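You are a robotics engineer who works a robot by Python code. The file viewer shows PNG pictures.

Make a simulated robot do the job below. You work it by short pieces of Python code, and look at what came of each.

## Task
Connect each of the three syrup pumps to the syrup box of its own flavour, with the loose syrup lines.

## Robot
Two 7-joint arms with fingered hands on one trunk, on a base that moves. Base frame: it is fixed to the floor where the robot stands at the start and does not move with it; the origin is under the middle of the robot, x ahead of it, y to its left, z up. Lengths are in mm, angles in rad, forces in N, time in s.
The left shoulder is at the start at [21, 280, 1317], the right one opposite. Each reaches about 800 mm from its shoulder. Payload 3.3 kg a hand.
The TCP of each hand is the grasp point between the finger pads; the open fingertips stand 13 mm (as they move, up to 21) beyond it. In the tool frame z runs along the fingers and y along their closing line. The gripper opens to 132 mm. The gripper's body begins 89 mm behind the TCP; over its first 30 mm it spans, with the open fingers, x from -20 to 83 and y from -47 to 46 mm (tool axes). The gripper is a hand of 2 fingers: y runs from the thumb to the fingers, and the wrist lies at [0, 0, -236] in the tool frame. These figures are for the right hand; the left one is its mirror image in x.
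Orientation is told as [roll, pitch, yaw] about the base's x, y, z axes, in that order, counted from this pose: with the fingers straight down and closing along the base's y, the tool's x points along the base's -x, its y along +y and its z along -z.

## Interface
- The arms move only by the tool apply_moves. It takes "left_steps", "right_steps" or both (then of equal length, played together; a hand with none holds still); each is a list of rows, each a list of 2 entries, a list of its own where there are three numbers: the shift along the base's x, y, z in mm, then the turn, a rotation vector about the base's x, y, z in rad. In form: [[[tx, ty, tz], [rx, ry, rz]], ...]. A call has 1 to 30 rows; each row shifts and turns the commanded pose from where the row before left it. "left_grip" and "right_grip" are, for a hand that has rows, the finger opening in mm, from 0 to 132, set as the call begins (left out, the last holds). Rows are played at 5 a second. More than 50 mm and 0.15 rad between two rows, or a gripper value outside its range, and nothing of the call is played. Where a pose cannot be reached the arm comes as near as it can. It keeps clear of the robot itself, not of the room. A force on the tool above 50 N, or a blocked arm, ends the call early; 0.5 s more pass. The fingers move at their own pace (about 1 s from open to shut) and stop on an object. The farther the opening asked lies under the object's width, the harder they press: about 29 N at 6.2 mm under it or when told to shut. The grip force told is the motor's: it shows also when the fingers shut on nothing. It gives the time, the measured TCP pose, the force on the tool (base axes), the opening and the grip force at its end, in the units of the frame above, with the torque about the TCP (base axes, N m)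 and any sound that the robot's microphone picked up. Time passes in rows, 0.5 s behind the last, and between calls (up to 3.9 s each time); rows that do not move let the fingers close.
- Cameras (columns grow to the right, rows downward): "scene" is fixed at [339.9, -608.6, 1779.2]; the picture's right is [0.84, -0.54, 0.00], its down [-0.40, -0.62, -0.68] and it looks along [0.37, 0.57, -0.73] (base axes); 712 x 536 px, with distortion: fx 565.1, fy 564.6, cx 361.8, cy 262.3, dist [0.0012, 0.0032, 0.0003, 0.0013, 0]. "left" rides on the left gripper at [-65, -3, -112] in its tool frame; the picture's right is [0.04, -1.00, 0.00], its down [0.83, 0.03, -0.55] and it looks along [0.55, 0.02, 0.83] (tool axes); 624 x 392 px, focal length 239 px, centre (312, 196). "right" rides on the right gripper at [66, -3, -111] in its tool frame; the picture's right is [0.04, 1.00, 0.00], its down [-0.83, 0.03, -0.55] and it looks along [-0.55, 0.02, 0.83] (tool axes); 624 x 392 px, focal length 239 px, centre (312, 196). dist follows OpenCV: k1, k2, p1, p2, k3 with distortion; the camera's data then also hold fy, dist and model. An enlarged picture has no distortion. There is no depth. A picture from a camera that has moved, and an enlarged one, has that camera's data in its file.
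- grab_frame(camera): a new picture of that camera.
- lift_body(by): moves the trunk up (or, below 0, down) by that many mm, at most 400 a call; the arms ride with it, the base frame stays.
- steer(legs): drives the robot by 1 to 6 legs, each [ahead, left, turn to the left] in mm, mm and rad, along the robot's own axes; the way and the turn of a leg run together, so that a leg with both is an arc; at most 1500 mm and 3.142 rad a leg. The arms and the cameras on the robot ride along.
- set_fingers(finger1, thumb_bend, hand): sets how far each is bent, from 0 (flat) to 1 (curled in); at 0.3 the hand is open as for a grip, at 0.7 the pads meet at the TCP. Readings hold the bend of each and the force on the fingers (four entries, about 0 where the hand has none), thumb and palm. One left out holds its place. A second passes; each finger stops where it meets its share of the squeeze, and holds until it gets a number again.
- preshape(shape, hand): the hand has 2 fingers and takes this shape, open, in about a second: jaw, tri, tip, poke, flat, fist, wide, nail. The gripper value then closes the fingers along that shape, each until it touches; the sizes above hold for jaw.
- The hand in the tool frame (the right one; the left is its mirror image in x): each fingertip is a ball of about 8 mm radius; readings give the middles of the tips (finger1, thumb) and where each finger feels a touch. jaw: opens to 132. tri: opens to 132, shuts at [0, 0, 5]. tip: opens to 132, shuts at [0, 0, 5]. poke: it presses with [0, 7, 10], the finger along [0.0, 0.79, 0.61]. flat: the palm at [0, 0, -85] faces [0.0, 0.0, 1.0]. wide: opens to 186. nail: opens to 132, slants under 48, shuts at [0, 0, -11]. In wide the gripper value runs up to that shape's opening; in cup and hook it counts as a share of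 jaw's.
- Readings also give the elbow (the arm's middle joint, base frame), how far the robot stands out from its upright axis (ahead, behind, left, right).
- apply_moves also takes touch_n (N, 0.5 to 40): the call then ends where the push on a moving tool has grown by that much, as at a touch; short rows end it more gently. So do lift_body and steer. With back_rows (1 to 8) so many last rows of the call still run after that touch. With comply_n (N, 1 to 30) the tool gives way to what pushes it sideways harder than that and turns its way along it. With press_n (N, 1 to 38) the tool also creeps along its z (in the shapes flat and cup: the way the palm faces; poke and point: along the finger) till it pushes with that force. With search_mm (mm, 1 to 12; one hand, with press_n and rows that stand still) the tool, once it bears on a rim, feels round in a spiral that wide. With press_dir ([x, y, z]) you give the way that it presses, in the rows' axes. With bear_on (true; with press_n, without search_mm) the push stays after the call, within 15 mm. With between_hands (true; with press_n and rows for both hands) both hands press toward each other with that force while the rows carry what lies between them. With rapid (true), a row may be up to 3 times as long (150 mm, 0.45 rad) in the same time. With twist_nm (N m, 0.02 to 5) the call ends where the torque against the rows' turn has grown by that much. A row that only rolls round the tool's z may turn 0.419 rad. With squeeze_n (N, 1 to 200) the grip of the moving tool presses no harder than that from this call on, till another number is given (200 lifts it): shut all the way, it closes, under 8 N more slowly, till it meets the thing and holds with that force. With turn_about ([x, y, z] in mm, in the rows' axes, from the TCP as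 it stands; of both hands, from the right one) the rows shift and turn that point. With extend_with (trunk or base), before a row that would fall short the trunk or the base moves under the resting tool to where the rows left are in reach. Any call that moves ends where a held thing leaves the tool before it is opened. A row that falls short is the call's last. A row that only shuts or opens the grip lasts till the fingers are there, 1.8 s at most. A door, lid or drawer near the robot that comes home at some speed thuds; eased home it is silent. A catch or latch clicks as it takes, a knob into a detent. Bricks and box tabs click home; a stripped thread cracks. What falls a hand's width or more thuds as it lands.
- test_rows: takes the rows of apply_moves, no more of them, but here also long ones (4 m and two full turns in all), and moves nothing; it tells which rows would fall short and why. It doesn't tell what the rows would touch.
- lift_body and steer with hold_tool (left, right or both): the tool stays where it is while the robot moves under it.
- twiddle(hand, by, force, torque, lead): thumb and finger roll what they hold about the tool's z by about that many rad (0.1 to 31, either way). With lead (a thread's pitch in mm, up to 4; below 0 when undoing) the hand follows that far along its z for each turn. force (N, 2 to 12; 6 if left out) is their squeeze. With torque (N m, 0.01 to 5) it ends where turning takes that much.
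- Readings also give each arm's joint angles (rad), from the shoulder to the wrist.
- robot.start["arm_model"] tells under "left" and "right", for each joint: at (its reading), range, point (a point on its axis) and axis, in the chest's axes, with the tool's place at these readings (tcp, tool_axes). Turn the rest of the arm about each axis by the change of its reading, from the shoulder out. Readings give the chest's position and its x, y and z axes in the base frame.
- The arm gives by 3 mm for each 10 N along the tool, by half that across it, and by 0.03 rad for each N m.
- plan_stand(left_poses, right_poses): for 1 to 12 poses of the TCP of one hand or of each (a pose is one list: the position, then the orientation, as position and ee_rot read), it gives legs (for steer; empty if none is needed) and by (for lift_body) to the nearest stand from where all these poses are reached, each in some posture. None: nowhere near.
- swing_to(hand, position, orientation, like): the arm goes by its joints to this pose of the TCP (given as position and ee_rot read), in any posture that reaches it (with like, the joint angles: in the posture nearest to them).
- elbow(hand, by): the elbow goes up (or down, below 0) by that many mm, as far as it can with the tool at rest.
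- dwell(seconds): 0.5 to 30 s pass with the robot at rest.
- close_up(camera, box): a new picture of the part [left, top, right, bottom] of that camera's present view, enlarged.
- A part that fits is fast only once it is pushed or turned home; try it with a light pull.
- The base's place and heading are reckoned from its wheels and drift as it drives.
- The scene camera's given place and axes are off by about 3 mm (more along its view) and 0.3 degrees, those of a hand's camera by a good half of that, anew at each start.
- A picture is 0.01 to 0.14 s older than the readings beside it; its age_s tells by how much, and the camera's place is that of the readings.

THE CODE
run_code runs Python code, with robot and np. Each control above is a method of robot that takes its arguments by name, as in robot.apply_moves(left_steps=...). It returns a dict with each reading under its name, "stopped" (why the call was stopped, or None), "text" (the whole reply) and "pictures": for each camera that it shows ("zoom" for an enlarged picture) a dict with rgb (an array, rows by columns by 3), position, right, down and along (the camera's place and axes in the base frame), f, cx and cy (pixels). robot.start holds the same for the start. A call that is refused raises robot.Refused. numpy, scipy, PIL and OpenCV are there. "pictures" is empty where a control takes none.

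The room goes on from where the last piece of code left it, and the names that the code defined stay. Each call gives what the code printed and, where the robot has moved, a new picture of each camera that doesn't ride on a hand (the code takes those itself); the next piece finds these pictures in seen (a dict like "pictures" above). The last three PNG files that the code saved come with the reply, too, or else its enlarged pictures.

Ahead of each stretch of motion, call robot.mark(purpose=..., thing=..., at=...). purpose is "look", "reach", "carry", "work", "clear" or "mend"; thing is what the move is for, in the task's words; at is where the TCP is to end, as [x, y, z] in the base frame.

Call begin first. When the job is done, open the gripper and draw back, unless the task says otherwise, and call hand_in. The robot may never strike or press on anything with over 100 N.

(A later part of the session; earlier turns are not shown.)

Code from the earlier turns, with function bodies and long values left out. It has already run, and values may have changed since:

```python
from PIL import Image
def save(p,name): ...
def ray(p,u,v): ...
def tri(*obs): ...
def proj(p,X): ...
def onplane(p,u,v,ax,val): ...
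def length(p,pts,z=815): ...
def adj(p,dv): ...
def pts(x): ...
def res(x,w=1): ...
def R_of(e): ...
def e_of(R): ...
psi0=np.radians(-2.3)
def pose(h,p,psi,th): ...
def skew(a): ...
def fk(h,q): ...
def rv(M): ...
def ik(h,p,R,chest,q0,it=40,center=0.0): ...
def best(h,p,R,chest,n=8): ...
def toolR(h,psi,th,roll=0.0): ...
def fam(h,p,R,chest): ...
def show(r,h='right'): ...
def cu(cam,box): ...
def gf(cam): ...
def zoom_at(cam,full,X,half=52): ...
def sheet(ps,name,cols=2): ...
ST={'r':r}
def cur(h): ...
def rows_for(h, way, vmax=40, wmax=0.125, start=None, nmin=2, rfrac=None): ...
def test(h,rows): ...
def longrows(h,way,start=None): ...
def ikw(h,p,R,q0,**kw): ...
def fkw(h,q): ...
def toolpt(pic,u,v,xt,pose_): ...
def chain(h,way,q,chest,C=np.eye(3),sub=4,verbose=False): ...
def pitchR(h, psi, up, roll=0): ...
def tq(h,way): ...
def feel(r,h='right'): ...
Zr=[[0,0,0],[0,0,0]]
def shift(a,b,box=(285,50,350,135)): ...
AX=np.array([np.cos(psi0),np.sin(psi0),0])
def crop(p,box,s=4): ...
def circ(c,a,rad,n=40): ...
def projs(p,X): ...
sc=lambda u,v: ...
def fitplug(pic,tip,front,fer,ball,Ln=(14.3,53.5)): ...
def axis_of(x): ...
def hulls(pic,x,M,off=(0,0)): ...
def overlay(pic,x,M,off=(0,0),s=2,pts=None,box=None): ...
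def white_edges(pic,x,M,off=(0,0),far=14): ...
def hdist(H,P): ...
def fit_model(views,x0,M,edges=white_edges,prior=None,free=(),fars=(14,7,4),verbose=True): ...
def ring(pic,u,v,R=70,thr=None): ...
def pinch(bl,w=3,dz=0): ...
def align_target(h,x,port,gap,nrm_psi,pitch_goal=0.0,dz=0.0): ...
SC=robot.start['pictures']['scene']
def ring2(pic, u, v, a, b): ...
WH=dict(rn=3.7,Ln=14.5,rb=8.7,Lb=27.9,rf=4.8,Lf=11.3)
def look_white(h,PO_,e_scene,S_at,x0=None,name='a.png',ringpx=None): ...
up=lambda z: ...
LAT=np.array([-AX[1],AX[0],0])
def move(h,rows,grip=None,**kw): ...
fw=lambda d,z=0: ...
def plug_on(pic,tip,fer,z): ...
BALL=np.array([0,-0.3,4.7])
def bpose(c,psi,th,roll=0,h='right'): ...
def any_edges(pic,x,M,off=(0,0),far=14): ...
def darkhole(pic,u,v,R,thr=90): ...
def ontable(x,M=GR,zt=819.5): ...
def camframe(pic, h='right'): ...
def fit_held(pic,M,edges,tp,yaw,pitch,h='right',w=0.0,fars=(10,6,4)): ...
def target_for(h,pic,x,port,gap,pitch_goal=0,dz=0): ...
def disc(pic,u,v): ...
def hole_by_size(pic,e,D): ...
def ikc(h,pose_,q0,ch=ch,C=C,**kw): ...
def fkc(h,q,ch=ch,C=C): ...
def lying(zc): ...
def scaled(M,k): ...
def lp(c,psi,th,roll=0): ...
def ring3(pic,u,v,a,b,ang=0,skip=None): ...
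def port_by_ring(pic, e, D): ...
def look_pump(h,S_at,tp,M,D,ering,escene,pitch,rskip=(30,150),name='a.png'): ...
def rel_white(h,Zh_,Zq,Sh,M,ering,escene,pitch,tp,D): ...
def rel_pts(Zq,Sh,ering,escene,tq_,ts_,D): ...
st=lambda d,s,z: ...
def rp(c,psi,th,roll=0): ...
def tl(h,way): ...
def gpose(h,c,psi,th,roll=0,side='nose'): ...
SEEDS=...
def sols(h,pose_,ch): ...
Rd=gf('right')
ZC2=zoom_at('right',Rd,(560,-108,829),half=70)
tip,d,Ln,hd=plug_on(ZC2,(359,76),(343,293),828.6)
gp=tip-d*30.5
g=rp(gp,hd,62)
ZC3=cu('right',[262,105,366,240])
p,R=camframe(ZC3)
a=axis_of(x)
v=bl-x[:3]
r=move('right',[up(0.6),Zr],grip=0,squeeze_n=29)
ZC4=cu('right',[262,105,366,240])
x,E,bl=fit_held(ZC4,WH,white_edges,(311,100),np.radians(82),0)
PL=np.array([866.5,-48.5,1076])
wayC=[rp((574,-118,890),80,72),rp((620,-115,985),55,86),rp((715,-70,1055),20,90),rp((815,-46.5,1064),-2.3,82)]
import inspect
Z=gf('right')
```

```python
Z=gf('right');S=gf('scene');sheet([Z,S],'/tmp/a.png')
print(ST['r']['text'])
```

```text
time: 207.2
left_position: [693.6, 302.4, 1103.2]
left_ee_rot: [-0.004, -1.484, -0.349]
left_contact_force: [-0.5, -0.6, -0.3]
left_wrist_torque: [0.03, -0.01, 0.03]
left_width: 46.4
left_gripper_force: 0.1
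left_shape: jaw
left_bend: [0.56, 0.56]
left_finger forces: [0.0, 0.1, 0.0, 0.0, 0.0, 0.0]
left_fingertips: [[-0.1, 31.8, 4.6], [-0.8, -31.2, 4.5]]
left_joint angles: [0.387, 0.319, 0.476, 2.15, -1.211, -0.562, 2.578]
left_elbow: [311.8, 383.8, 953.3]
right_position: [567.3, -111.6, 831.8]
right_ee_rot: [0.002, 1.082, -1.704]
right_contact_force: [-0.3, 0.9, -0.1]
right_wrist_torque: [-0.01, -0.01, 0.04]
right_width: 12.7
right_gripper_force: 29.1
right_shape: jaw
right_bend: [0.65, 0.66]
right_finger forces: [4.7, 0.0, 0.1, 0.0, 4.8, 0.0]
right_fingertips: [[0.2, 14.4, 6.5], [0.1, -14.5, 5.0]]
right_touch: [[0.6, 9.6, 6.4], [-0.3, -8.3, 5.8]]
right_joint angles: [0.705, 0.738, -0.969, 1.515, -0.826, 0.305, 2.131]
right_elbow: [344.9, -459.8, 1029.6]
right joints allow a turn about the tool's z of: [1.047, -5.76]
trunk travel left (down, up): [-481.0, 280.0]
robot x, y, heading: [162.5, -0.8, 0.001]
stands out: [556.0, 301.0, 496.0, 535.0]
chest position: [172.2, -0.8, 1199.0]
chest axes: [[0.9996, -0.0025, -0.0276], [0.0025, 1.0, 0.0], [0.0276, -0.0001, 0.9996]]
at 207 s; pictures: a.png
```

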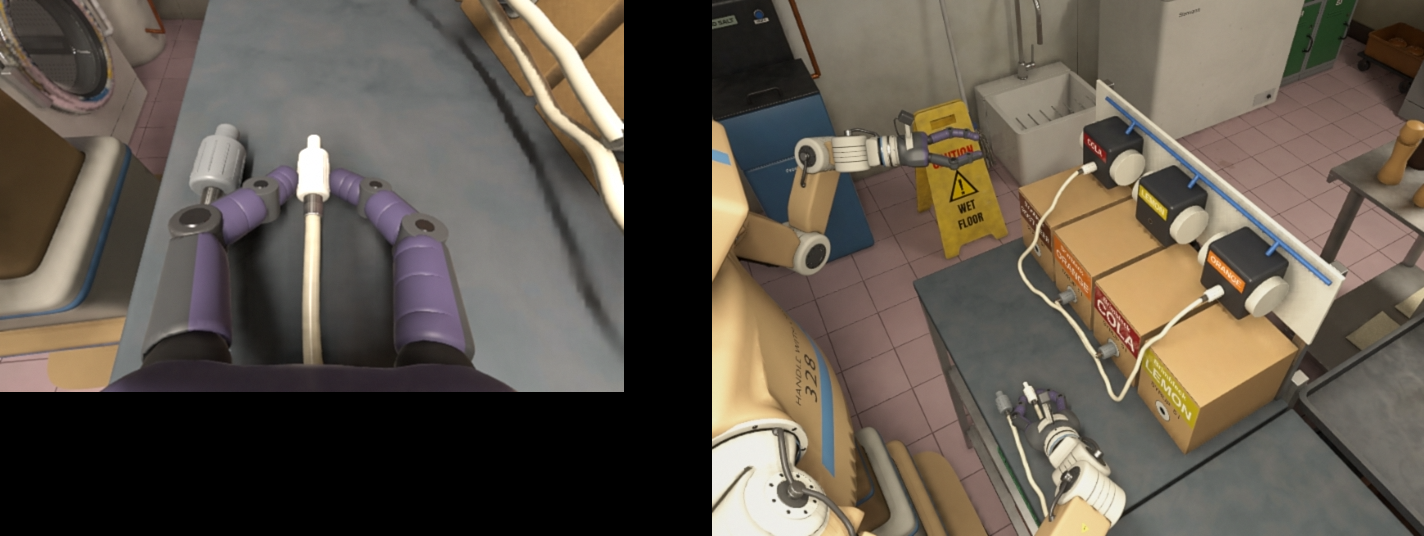

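```python
robot.mark(purpose='carry',thing='white plug of the third syrup line, to the lemon pump',at=[810,-47,1065])
rows=rows_for('right',wayC,vmax=32,wmax=0.11);print(len(rows))
r=move('right',rows);feel(r)
Z=gf('right');S=gf('scene');sheet([Z,S],'/tmp/a.png')
```

```text
17
t 211.8 stopped None pos [809.7, -45.1, 1063.7] rot [0.0, 1.428, 3.097] F [-0.6, -0.3, -0.4] T [-0.03, -0.02, 0.01] w 13.9 gf 28.6 tips [[0.7, 14.2, 4.4], [0.3, -13.1, 4.2]] q [0.853, -0.202, -0.977, 1.244, 0.981, -0.789, 1.634] elbow [403.3, -199.7, 1021.6]
[27.1, 0.0, 0.1, 0.0, 26.8, 0.0] ['right_touch: [[0.0, 9.6, 5.2], [-0.1, -8.7, 4.0]]']
at 212 s; pictures: scene, a.png
```

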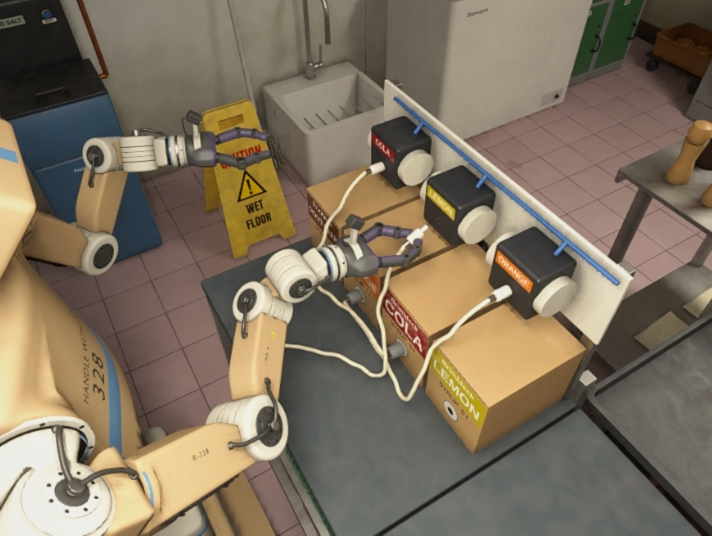

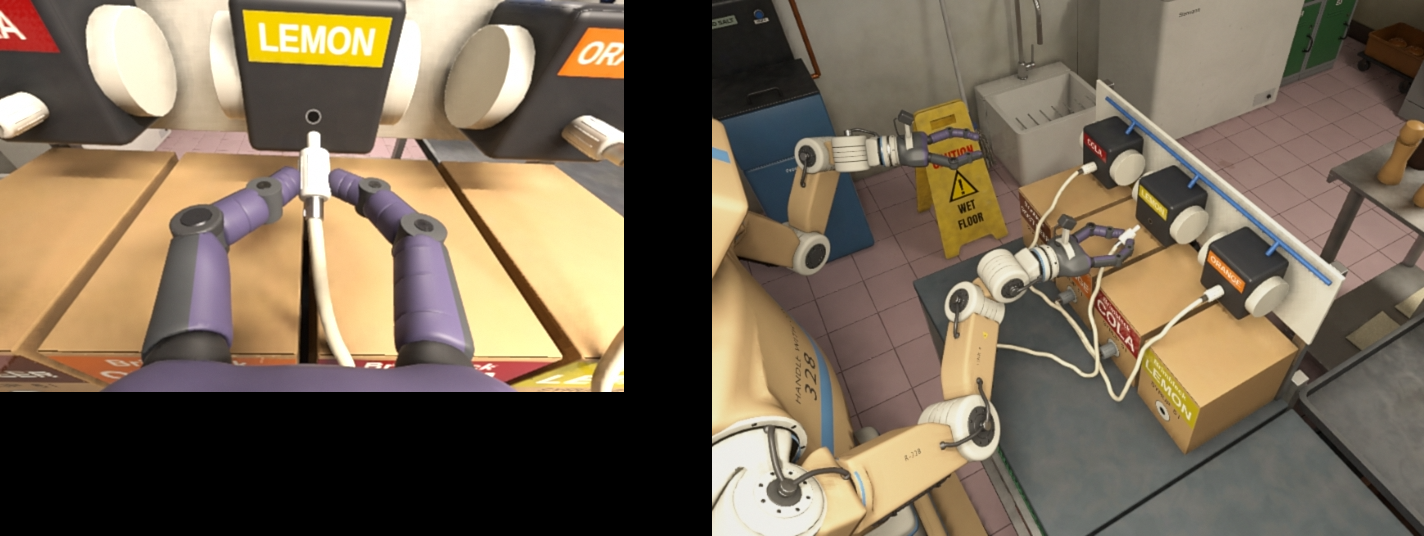

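```python
Zh=cu('right',[262,95,366,240]);Zq=cu('right',[260,95,364,160]);Sh=zoom_at('scene',SC,np.array([855,-48,1076.]),half=60)
print(Zh['rgb'].shape,Zq['rgb'].shape,Sh['rgb'].shape)
save(Zh,'/tmp/a.png');save(Zq,'/tmp/b.png');save(Sh,'/tmp/c.png')
print(proj(Sh,PL),proj(Zq,PL),proj(Zh,PL))
```

```text
(392, 624, 3) (392, 624, 3) (539, 712, 3)
[389.11 254.93] [316.1  136.29] [308.45  60.9 ]
at 212 s; pictures: a.png, b.png, c.png
```

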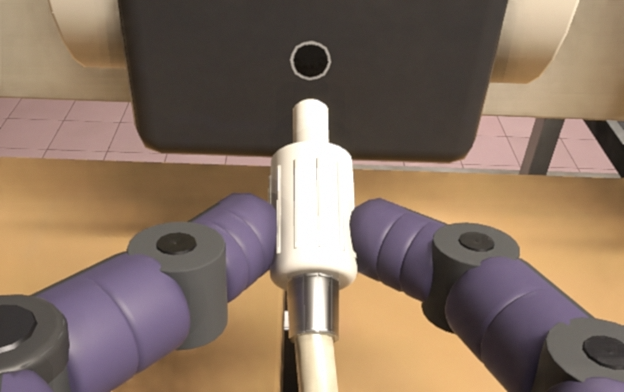

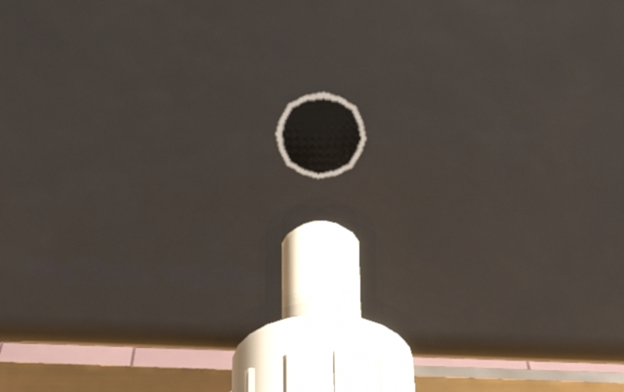

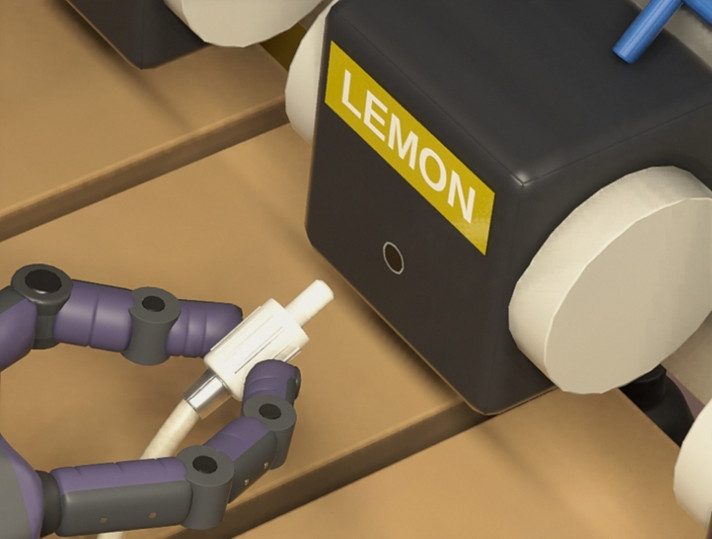

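```python
e=ring3(Zq,321,135,42,41);print(e)
es=ring3(Sh,393.5,257.5,9,16,ang=np.radians(-15));print(es)
Pq=port_by_ring(Zq,e,9.55);print('port ring',Pq)
Pt,rs=tri((Zq,*e[0]),(Sh,*es[0]));print('port tri',Pt,rs)
x,E,bl=fit_held(Zh,WH,white_edges,(310.5,108),psi0,np.radians(25))
off=np.array(es[0])-proj(Sh,Pq);print(off)
x2,_,E2=fit_model([(Zh,(0,0)),(Sh,off)],x,WH)
print('tip->port',Pq-x2[:3],(Pq-x2[:3])@AX,(Pq-x2[:3])@LAT)
sheet([overlay(Zh,x2,WH,s=1),overlay(Sh,x2,WH,off,s=1)],'/tmp/a.png')
```

```text
((320.4823303222656, 135.08245849609375), (80.08033752441406, 83.74305725097656), 88.3371353149414)
((392.940185546875, 257.53399658203125), (15.77953052520752, 31.251420974731445), 156.32998657226562)
port ring [ 866.31  -48.97 1076.24]
port tri [ 867.44  -49.23 1075.48] [0.3, 0.3]
tip [ 851.07  -48.81 1071.65] yaw,pitch [ 0.98 30.02] med res 0.43 104 {}
pinch along -36.7 ball off axis [-5.69  2.9   9.75]
[3.3  2.06]
tip [ 849.6   -48.65 1072.54] yaw,pitch [ 1.06 30.44] med res 0.47 109 {}
tip->port [16.7  -0.32  3.7 ] 16.70250286272723 0.35039971127780506
at 212 s; pictures: a.png
```

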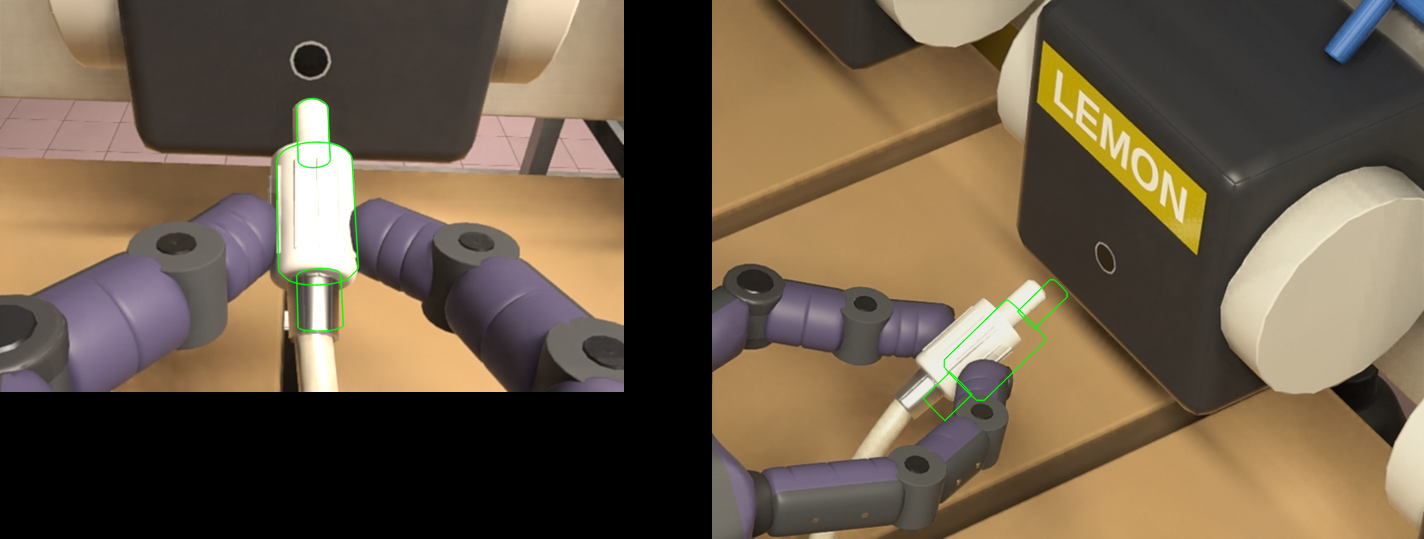

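```python
T,rs=tri((Zh,310.5,108.5),(Sh,*(np.array([325.5,288.5])-off)));print(T,rs)
Fe,rs=tri((Zh,315,326),(Sh,*(np.array([193.5,401.5])-off)));print(Fe,rs)
a=(T-Fe)/np.linalg.norm(T-Fe);print(np.linalg.norm(T-Fe),np.degrees([np.arctan2(a[1],a[0]),np.arcsin(a[2])]))
x0=np.r_[T,np.arctan2(a[1],a[0]),np.arcsin(a[2])]
x2,_,E2=fit_model([(Zh,(0,0)),(Sh,off)],x0,WH,fars=(6,4,3))
print('tip->port',Pq-x2[:3],(Pq-x2[:3])@AX,(Pq-x2[:3])@LAT)
a=axis_of(x2);v=bl-x2[:3];print('pinch along',v@a,'off',v-(v@a)*a)
sheet([overlay(Zh,x2,WH,s=1),overlay(Sh,x2,WH,off,s=1)],'/tmp/a.png')
```

```text
[ 841.15  -47.99 1075.75] [0.3, 0.3]
[ 793.89  -47.8  1053.67] [1.1, 1.1]
52.16650399054296 [-0.23 25.05]
tip [ 841.66  -48.15 1076.03] yaw,pitch [-1.17 25.68] med res 0.56 163 {}
tip->port [24.65 -0.83  0.21] 24.664599145057775 0.16198897375568996
pinch along -30.89229399914493 off [-0.17  1.13  0.41]
at 212 s; pictures: a.png
```

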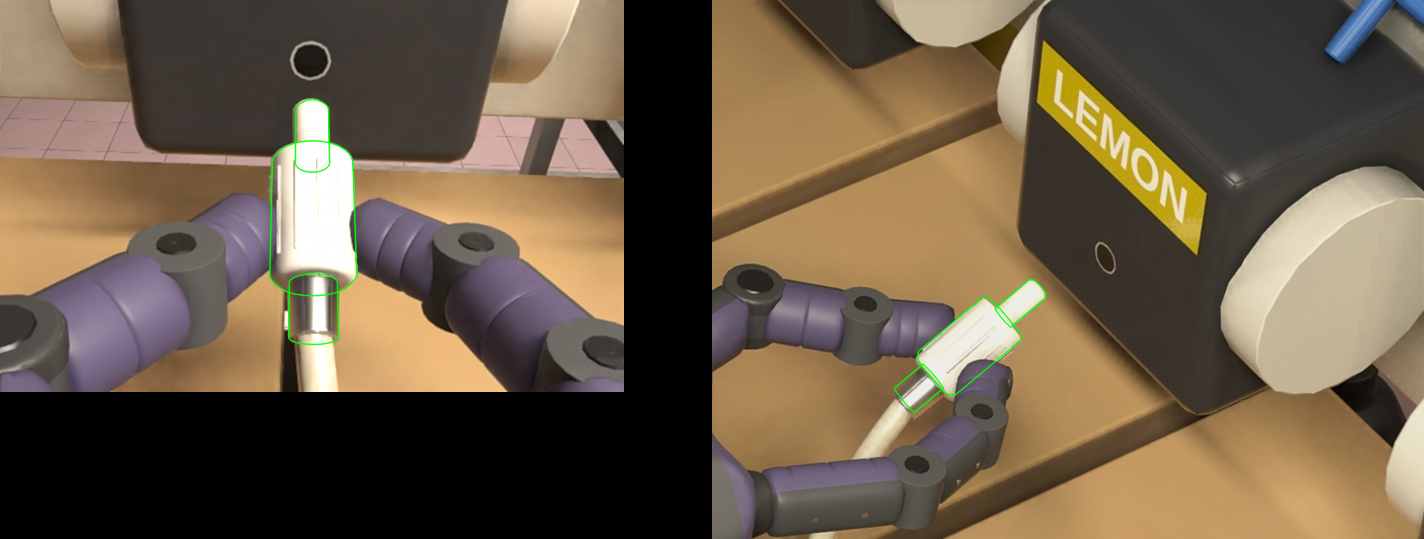

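```python
tp,tR=target_for('right',Zh,x2,Pq,4.5,np.radians(15),dz=-1)
rows=rows_for('right',[(tp,tR)],vmax=12,wmax=0.06,start=camframe(Zh));print(len(rows),tp)
print(test('right',rows))
robot.mark(purpose='carry',thing='white plug to the lemon pump port',at=[float(v) for v in tp])
r=move('right',rows);feel(r)
Zh=cu('right',[262,95,366,240]);Zq=cu('right',[260,100,364,165]);Sh=zoom_at('scene',SC,np.array([855,-48,1076.]),half=60)
save(Zh,'/tmp/a.png');save(Zq,'/tmp/b.png');save(Sh,'/tmp/c.png')
```

```text
5 [ 827.76  -46.19 1069.1 ]
5 every row is in reach
right fingertips at the last pose, as now bent (base frame): [[833.0, -62.0, 1069.0], [834.0, -35.0, 1069.0]]
None
t 214.0 stopped None pos [830.0, -46.9, 1068.7] rot [0.013, 1.239, 3.092] F [-1.4, -0.7, -0.7] T [0.01, -0.02, 0.02] w 13.8 gf 29.1 tips [[0.7, 14.2, 4.4], [0.3, -13.1, 4.2]] q [0.998, -0.246, -0.885, 1.136, 0.859, -1.031, 1.676] elbow [427.4, -190.9, 1055.3]
[26.9, 0.0, 0.0, 0.1, 26.7, 0.1] ['right_touch: [[-1.0, 9.8, 5.5], [0.4, -7.5, 4.2]]']
at 214 s; pictures: scene, a.png, b.png, c.png
```

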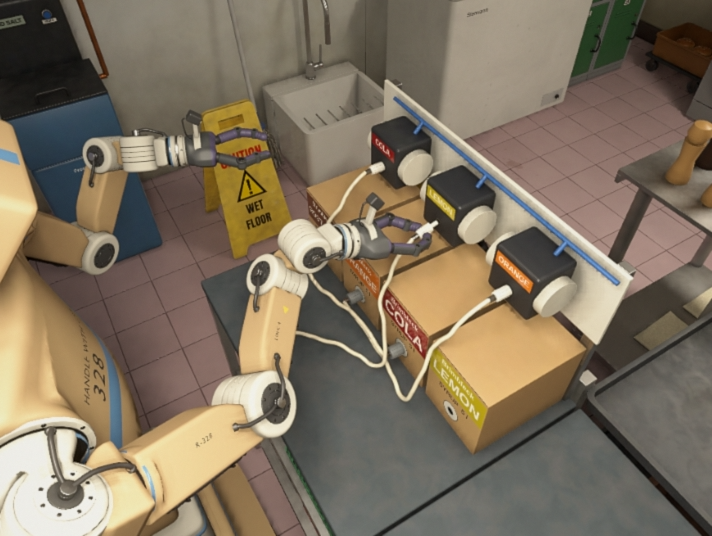

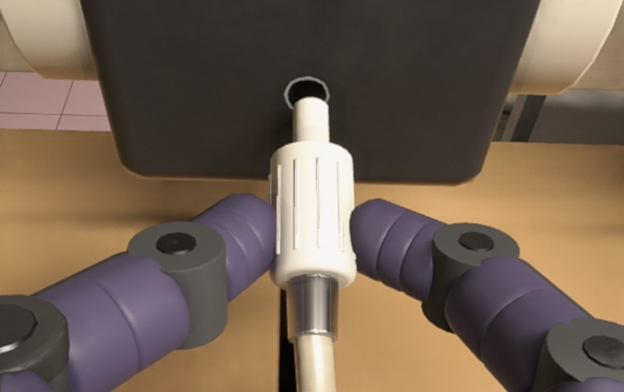

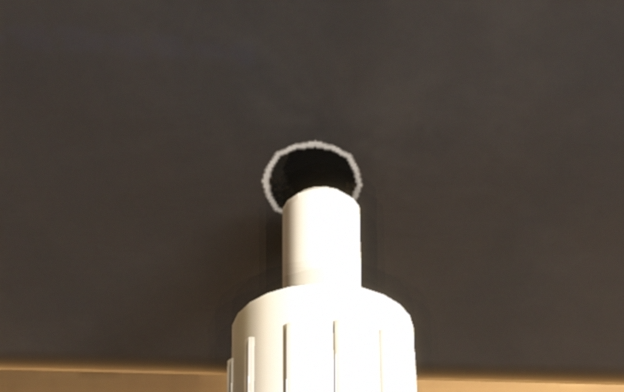

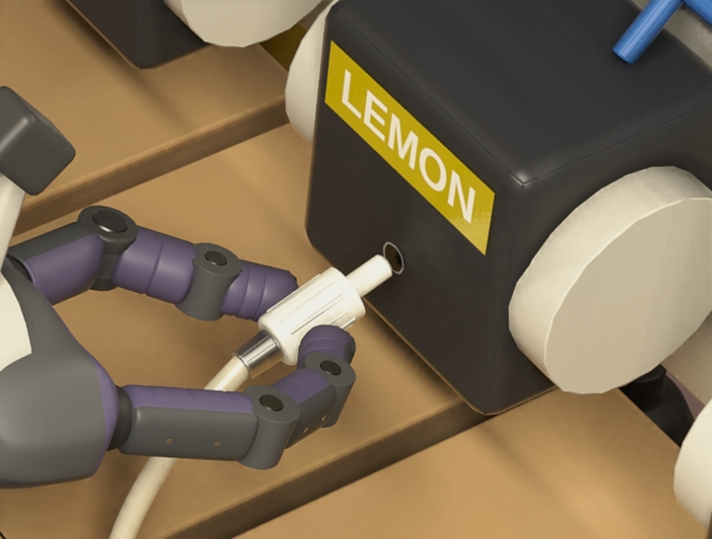

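```python
e=ring3(Zq,312,182,47,38,skip=(15,135));print(e)
Pq2=port_by_ring(Zq,e,9.55);print('port ring',Pq2)
off=np.array(es[0])-proj(Sh,Pq2);print(off)
T,rs=tri((Zh,311,106.5),(Sh,*(np.array([384,265.5])-off)));print(T,rs)
Fe,rs=tri((Zh,314,326),(Sh,*(np.array([243.5,361.5])-off)));print(Fe,rs)
a=(T-Fe)/np.linalg.norm(T-Fe);print(np.linalg.norm(T-Fe),np.degrees([np.arctan2(a[1],a[0]),np.arcsin(a[2])]))
x0=np.r_[T,np.arctan2(a[1],a[0]),np.arcsin(a[2])]
x2,_,E2=fit_model([(Zh,(0,0)),(Sh,off)],x0,WH,fars=(6,4,3))
print('tip->port',Pq2-x2[:3],(Pq2-x2[:3])@AX,(Pq2-x2[:3])@LAT)
rel_pts(Zq,Sh,e,es,(321.5,208),(384,265.5),9.55)
sheet([overlay(Zh,x2,WH,s=1),overlay(Sh,x2,WH,off,s=1)],'/tmp/a.png')
```

```text
((311.9637145996094, 182.1442108154297), (77.37390899658203, 93.16690826416016), 90.35377502441406)
port ring [ 866.57  -49.39 1076.05]
[1.83 1.16]
[ 862.51  -50.25 1075.79] [0.2, 0.2]
[ 812.49  -48.76 1061.05] [1.2, 1.2]
52.173884096866466 [-1.71 16.41]
tip [ 862.98  -50.3  1076.27] yaw,pitch [-1.96 16.98] med res 0.43 176 {}
tip->port [ 3.59  0.91 -0.22] 3.5502808916569863 1.0560517828243225
tip->port [4.05 0.84 0.31] [0.2, 0.2] along 4.009056390107112 side 1.0040498428447862
at 214 s; pictures: a.png
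```

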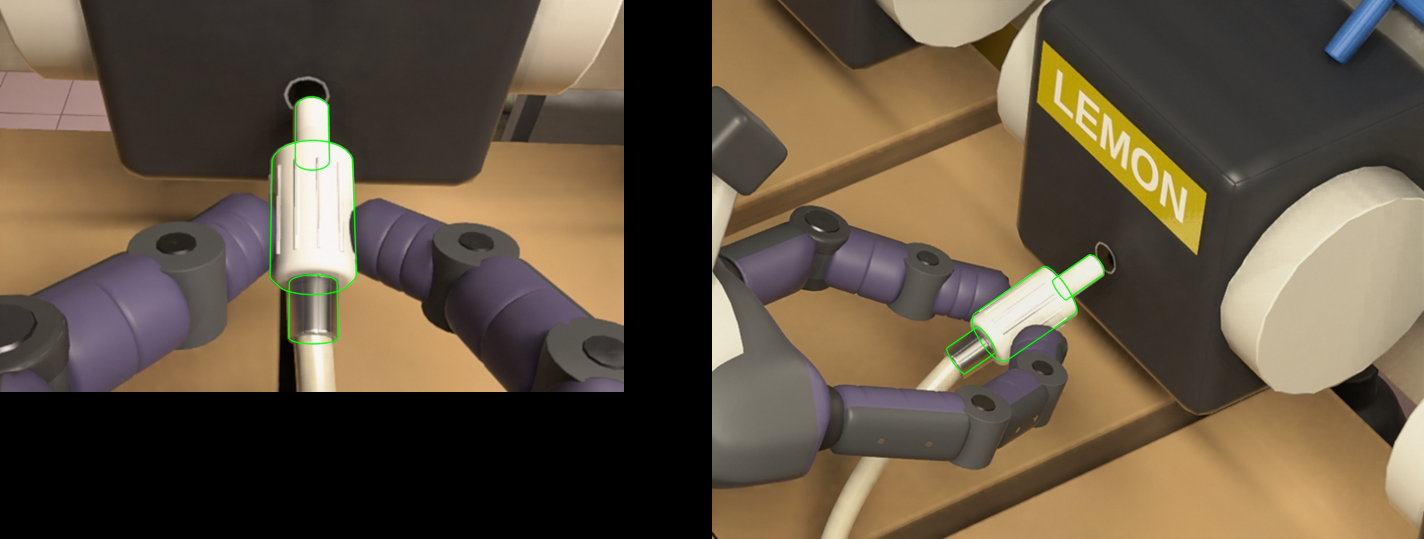

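```python
rows=[st(1.5,1.0,-.2),st(2,0,0),st(2,0,0),st(2,0,0.2)]
lev=[[list(map(float,AX*d+[0,0,z])),list(map(float,LAT*a))] for d,z,a in [(1.5,.7,.025),(.4,2.1,.06),(.5,2.2,.06),(.8,2.0,.06),(1.2,1.3,.035)]]
push=[fw(2,.5),fw(3,.3),fw(3),fw(2.5),fw(1.5)]
test('right',rows+lev+push)
robot.mark(purpose='work',thing='push the white plug into the lemon pump port',at=[850,-47,1077])
r=move('right',rows,touch_n=4);feel(r)
Zh=cu('right',[262,95,366,240]);Sh=zoom_at('scene',SC,np.array([855,-48,1076.]),half=60)
sheet([Zh,Sh],'/tmp/a.png')
```

```text
14 every row is in reach
right fingertips at the last pose, as now bent (base frame): [[856.0, -62.0, 1077.0], [857.0, -35.0, 1077.0]]
t 216.2 stopped None pos [836.4, -45.8, 1070.4] rot [0.017, 1.239, 3.096] F [-1.6, 1.5, -0.8] T [0.01, 0.0, 0.03] w 13.8 gf 29.5 tips [[0.7, 14.2, 4.4], [0.3, -13.1, 4.2]] q [1.009, -0.257, -0.859, 1.103, 0.822, -1.012, 1.691] elbow [428.2, -184.4, 1059.7]
[26.7, 0.0, 0.0, 0.0, 27.0, 0.1] ['right_touch: [[-0.1, 10.2, 4.3], [-0.2, -7.6, 3.7]]']
at 216 s; pictures: scene, a.png
```

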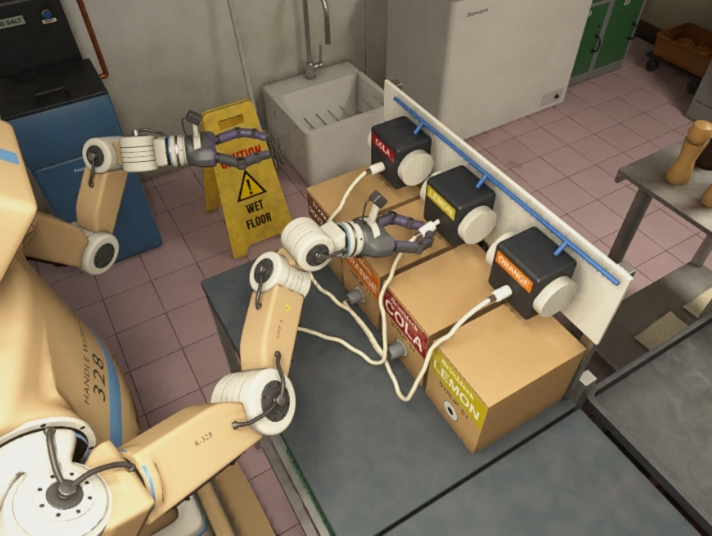

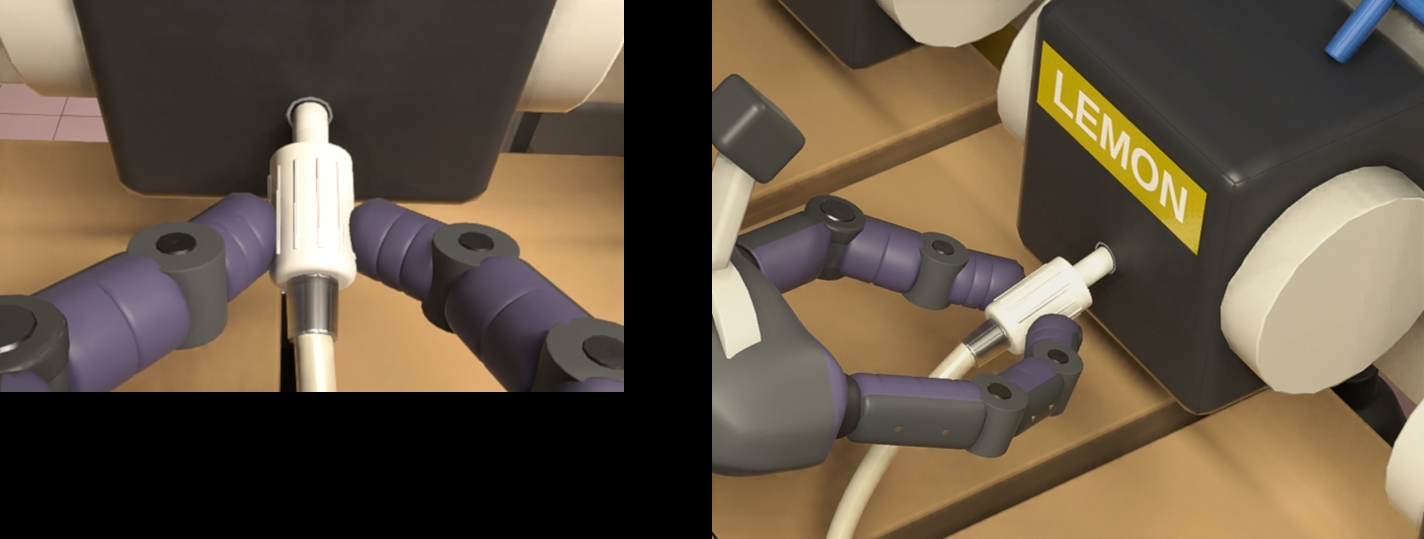

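```python
lev=[[list(map(float,AX*d+[0,0,z])),list(map(float,LAT*a))] for d,z,a in [(1.5,.6,.025),(.5,1.9,.06),(.6,2.0,.06),(.9,1.8,.06),(1.3,1.2,.035)]]
push=[fw(2,.4),fw(3,.2),fw(3),fw(2.5),fw(1.5)]
r=move('right',lev+push,touch_n=22);feel(r)
Zh=cu('right',[262,95,366,240]);Sh=zoom_at('scene',SC,np.array([855,-48,1076.]),half=60)
sheet([Zh,Sh],'/tmp/a.png')
```

```text
t 218.6 stopped None pos [847.9, -45.7, 1079.9] rot [0.012, 0.997, 3.09] F [-14.4, 0.9, -0.1] T [0.0, 0.06, -0.01] w 14.2 gf 28.3 tips [[-0.2, 14.6, 4.0], [0.3, -13.1, 4.2]] q [1.203, -0.288, -0.7, 0.908, 0.433, -1.239, 1.934] elbow [447.1, -181.8, 1114.5]
>> ['heard: snap']
[30.4, 0.1, 0.0, 0.1, 30.7, 0.0] ['right_touch: [[-0.3, 10.5, 4.1], [-0.4, -7.7, 3.7]]']
at 219 s; pictures: scene, a.png
```

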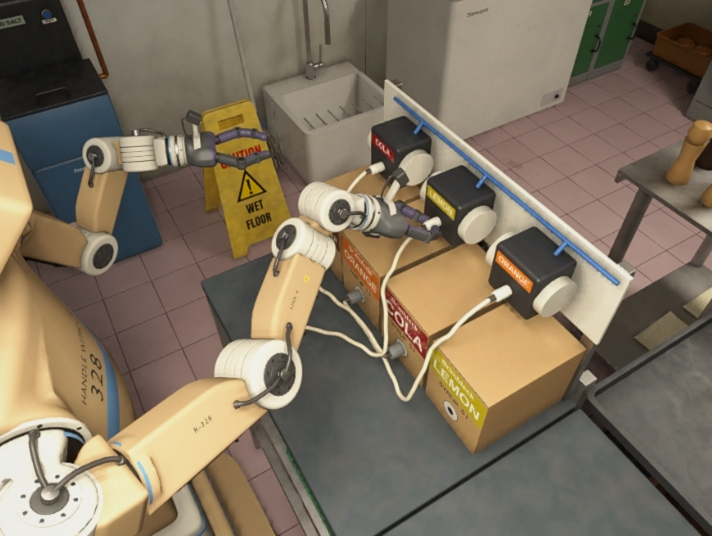

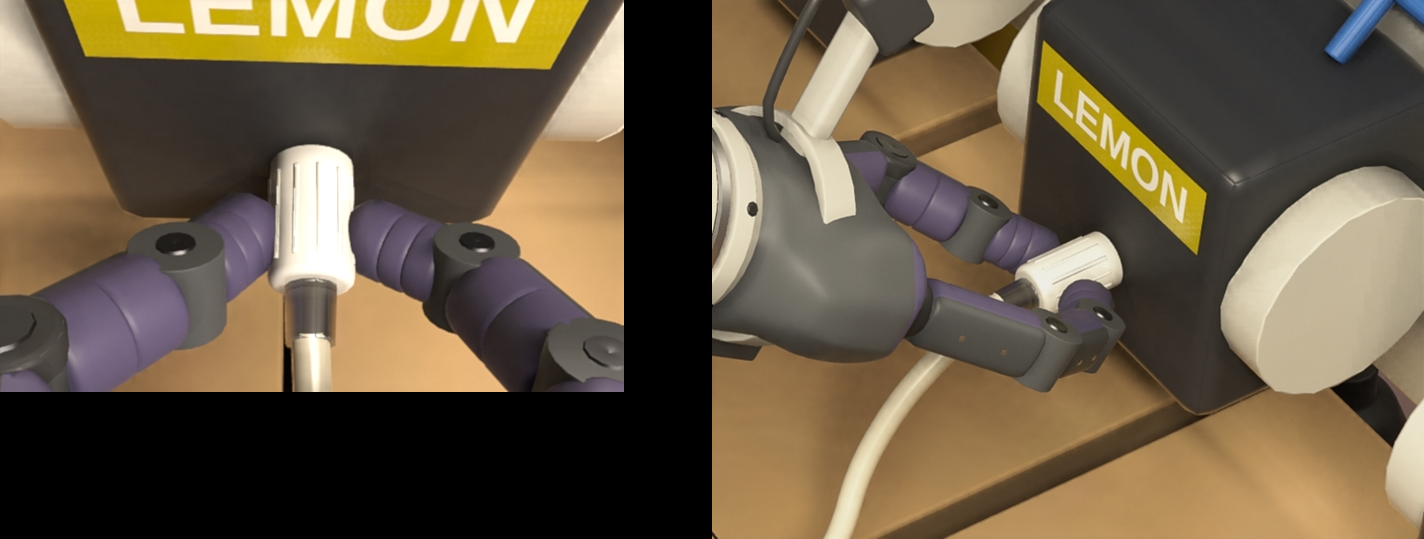

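```python
robot.mark(purpose='work',thing='light pull on the white plug at the lemon pump',at=[845,-46,1080])
r=move('right',[fw(-3),fw(-2.8),fw(-1.7)]);feel(r)
Zh=cu('right',[262,95,366,240]);S=gf('scene');Z=gf('right')
sheet([Zh,Z],'/tmp/a.png');save(cu('scene',[190,240,490,466]),'/tmp/b.png')
```

```text
t 219.5 stopped None pos [847.9, -46.3, 1079.6] rot [0.009, 1.001, 3.086] F [1.3, -0.3, 3.1] T [-0.03, 0.0, 0.02] w 14.2 gf 29.1 tips [[-0.2, 14.6, 4.0], [0.3, -13.1, 4.2]] q [1.19, -0.278, -0.721, 0.946, 0.456, -1.26, 1.927] elbow [449.8, -185.0, 1110.2]
[29.3, 0.1, 0.0, 0.0, 29.4, 0.1] ['right_touch: [[0.1, 9.3, 5.0], [-0.1, -7.6, 3.6]]']
at 219 s; pictures: scene, a.png, b.png
```

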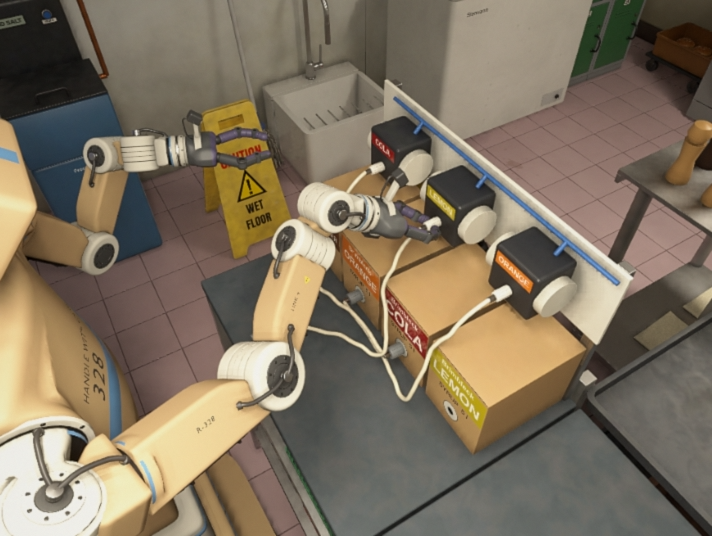

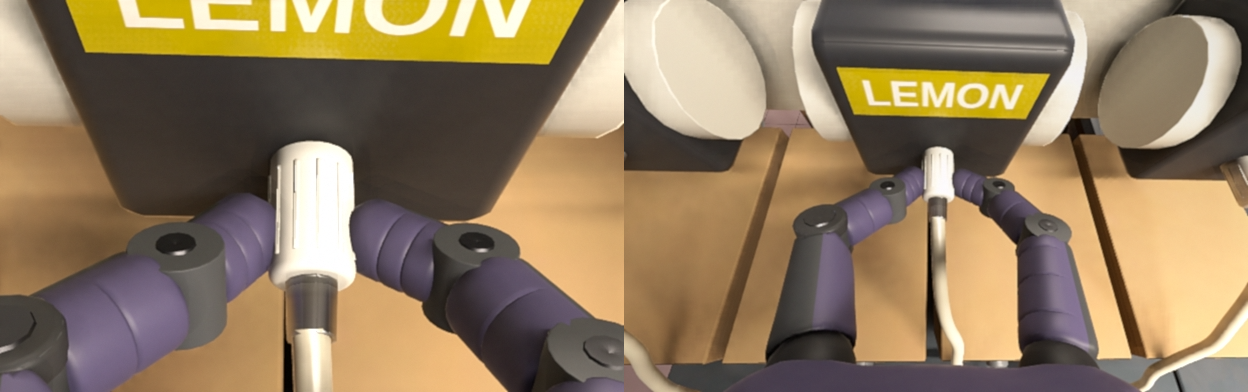

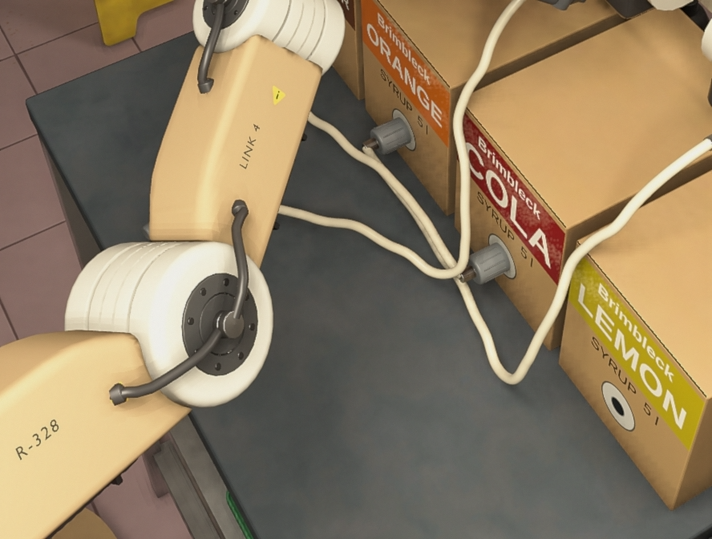

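```python
r=move('right',[fw(-1.6,-.5),fw(-1.4)]);feel(r)
S=gf('scene');Sz=cu('scene',[220,290,340,380]);save(Sz,'/tmp/a.png');Zl=gf('left');Zh=cu('right',[262,95,366,240]);sheet([Zh,Zl],'/tmp/b.png')
for uv in [(252,337),(310,328),(345,338),(378,354)]:print(uv,onplane(S,*uv,2,832),onplane(S,*uv,2,870))
```

```text
t 220.1 stopped None pos [846.5, -46.6, 1078.8] rot [0.008, 1.003, 3.086] F [10.4, -0.4, 3.2] T [-0.03, -0.01, -0.01] w 13.9 gf 28.4 tips [[0.4, 14.4, 5.5], [0.3, -13.1, 4.2]] q [1.182, -0.271, -0.731, 0.97, 0.466, -1.269, 1.923] elbow [449.4, -187.5, 1108.2]
[27.0, 0.0, 0.0, 0.1, 27.6, 0.1] ['right_touch: [[0.0, 10.4, 5.4], [-0.7, -7.9, 3.8]]']
(252, 337) [516.65  76.53 832.  ] [509.56  49.05 870.  ]
(310, 328) [626.93  32.11 832.  ] [615.41   6.41 870.  ]
(345, 338) [674.4  -28.44 832.  ] [660.98 -51.72 870.  ]
(378, 354) [709.15 -96.9  832.  ] [ 694.34 -117.43  870.  ]
at 220 s; pictures: scene, a.png, b.png
```

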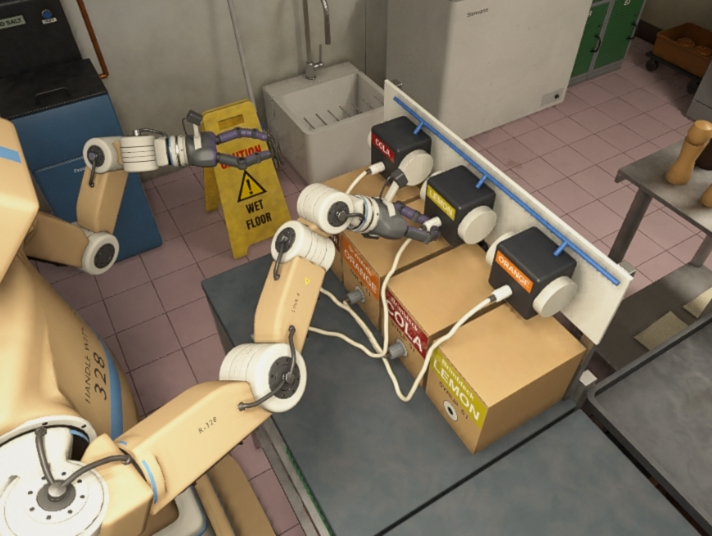

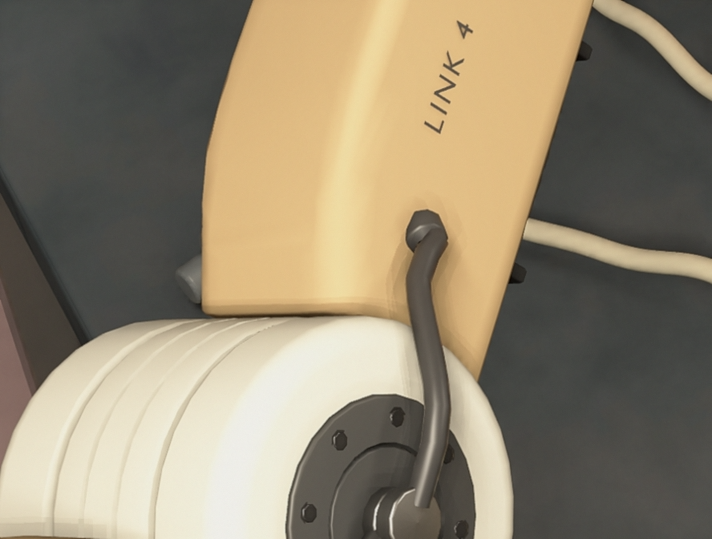

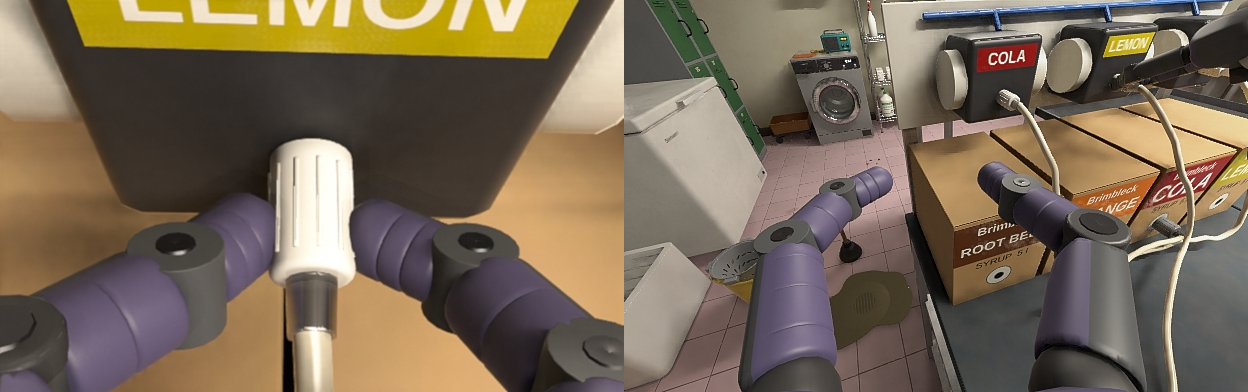

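```python
c=np.array([547,78,832.5]);PB=np.array([738.5,-278,862.])
for h in['right','left']:
  for ch in [(173,0,1199),(173,0,1280),(173,0,1360),(173,100,1199),(173,100,1300),(173,180,1250)]:
    ch=np.array(ch,float);out=[]
    for th in(-15,0,15,30):
        m,q=sols(h,gpose(h,c,185,th),ch);out.append(round(m,2))
    o2=[]
    for th in(35,60):
        m,q=sols(h,gpose(h,PB-AX*17,-2.3,th),ch);o2.append(round(m,2))
    print(h,ch,'grasp',out,'insert',o2)
```

```text
right [ 173.    0. 1199.] grasp [np.float64(-0.11), np.float64(-0.77), np.float64(-1.53), np.float64(-2.07)] insert [np.float64(0.56), np.float64(0.7)]
right [ 173.    0. 1280.] grasp [np.float64(0.03), np.float64(-0.97), np.float64(-1.76), np.float64(-2.33)] insert [np.float64(0.6), np.float64(0.76)]
right [ 173.    0. 1360.] grasp [np.float64(-0.12), np.float64(-1.59), np.float64(-2.16), np.float64(-2.76)] insert [np.float64(0.56), np.float64(0.64)]
right [ 173.  100. 1199.] grasp [np.float64(0.26), np.float64(0.21), np.float64(-0.12), np.float64(-0.87)] insert [np.float64(0.47), np.float64(0.75)]
right [ 173.  100. 1300.] grasp [np.float64(0.28), np.float64(0.16), np.float64(-0.14), np.float64(-1.31)] insert [np.float64(0.66), np.float64(0.86)]
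right [ 173.  180. 1250.] grasp [np.float64(0.29), np.float64(0.29), np.float64(0.24), np.float64(0.05)] insert [np.float64(0.57), np.float64(0.86)]
left [ 173.    0. 1199.] grasp [np.float64(0.26), np.float64(0.29), np.float64(0.27), np.float64(-0.15)] insert [np.float64(-3.32), np.float64(-2.98)]
left [ 173.    0. 1280.] grasp [np.float64(0.3), np.float64(0.27), np.float64(0.15), np.float64(-0.06)] insert [np.float64(-3.57), np.float64(-3.4)]
left [ 173.    0. 1360.] grasp [np.float64(0.47), np.float64(0.31), np.float64(0.14), np.float64(-0.92)] insert [np.float64(-4.02), np.float64(-4.0)]
left [ 173.  100. 1199.] grasp [np.float64(0.11), np.float64(0.03), np.float64(-0.52), np.float64(-0.91)] insert [np.float64(-5.07), np.float64(-4.79)]
left [ 173.  100. 1300.] grasp [np.float64(0.17), np.float64(0.02), np.float64(-0.81), np.float64(-1.39)] insert [np.float64(-5.45), np.float64(-5.37)]
left [ 173.  180. 1250.] grasp [np.float64(-0.5), np.float64(-1.35), np.float64(-1.8), np.float64(-2.17)] insert [np.float64(-6.73), np.float64(-6.54)]
at 220 s; pictures: none, as the robot has not moved
```

```python
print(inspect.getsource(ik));print(SEEDS);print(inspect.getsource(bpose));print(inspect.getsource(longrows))
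for uv in [(203,280),(150,330),(200,420),(240,258),(295,240),(160,245),(100,290),(230,470)]:
    print(uv,onplane(S,*uv,2,820).round(),onplane(S,*uv,2,0).round())
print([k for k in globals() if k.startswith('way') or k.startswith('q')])
```

```text
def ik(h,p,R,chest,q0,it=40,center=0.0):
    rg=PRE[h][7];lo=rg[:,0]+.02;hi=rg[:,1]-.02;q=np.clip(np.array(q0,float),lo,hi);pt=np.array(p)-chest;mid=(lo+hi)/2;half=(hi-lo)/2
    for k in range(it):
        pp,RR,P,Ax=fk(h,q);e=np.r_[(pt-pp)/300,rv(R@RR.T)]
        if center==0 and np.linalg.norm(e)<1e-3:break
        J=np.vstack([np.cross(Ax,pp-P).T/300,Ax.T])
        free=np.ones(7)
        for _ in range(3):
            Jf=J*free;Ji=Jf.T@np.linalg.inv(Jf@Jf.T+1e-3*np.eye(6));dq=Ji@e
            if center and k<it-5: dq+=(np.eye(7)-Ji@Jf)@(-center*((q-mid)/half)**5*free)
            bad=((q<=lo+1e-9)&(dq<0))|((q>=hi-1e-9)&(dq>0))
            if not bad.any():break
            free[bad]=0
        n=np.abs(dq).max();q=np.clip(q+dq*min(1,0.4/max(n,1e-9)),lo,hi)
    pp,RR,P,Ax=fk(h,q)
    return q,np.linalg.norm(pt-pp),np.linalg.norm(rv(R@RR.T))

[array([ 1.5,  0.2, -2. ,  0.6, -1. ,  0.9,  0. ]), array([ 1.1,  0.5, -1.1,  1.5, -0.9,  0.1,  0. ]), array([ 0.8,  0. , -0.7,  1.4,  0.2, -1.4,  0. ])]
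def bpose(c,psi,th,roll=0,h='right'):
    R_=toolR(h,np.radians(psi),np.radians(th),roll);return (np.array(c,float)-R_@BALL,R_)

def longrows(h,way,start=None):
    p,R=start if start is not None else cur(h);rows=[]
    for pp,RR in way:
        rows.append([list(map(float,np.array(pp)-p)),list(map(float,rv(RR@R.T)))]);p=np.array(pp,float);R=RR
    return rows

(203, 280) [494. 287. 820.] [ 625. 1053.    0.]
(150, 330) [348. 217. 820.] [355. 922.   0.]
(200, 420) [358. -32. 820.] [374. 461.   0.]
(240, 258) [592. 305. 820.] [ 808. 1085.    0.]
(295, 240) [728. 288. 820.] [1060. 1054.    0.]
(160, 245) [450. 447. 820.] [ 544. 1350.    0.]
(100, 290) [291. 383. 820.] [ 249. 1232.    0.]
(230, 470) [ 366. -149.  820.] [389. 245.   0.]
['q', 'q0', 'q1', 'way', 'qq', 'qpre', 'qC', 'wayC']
at 220 s; pictures: none, as the robot has not moved
```

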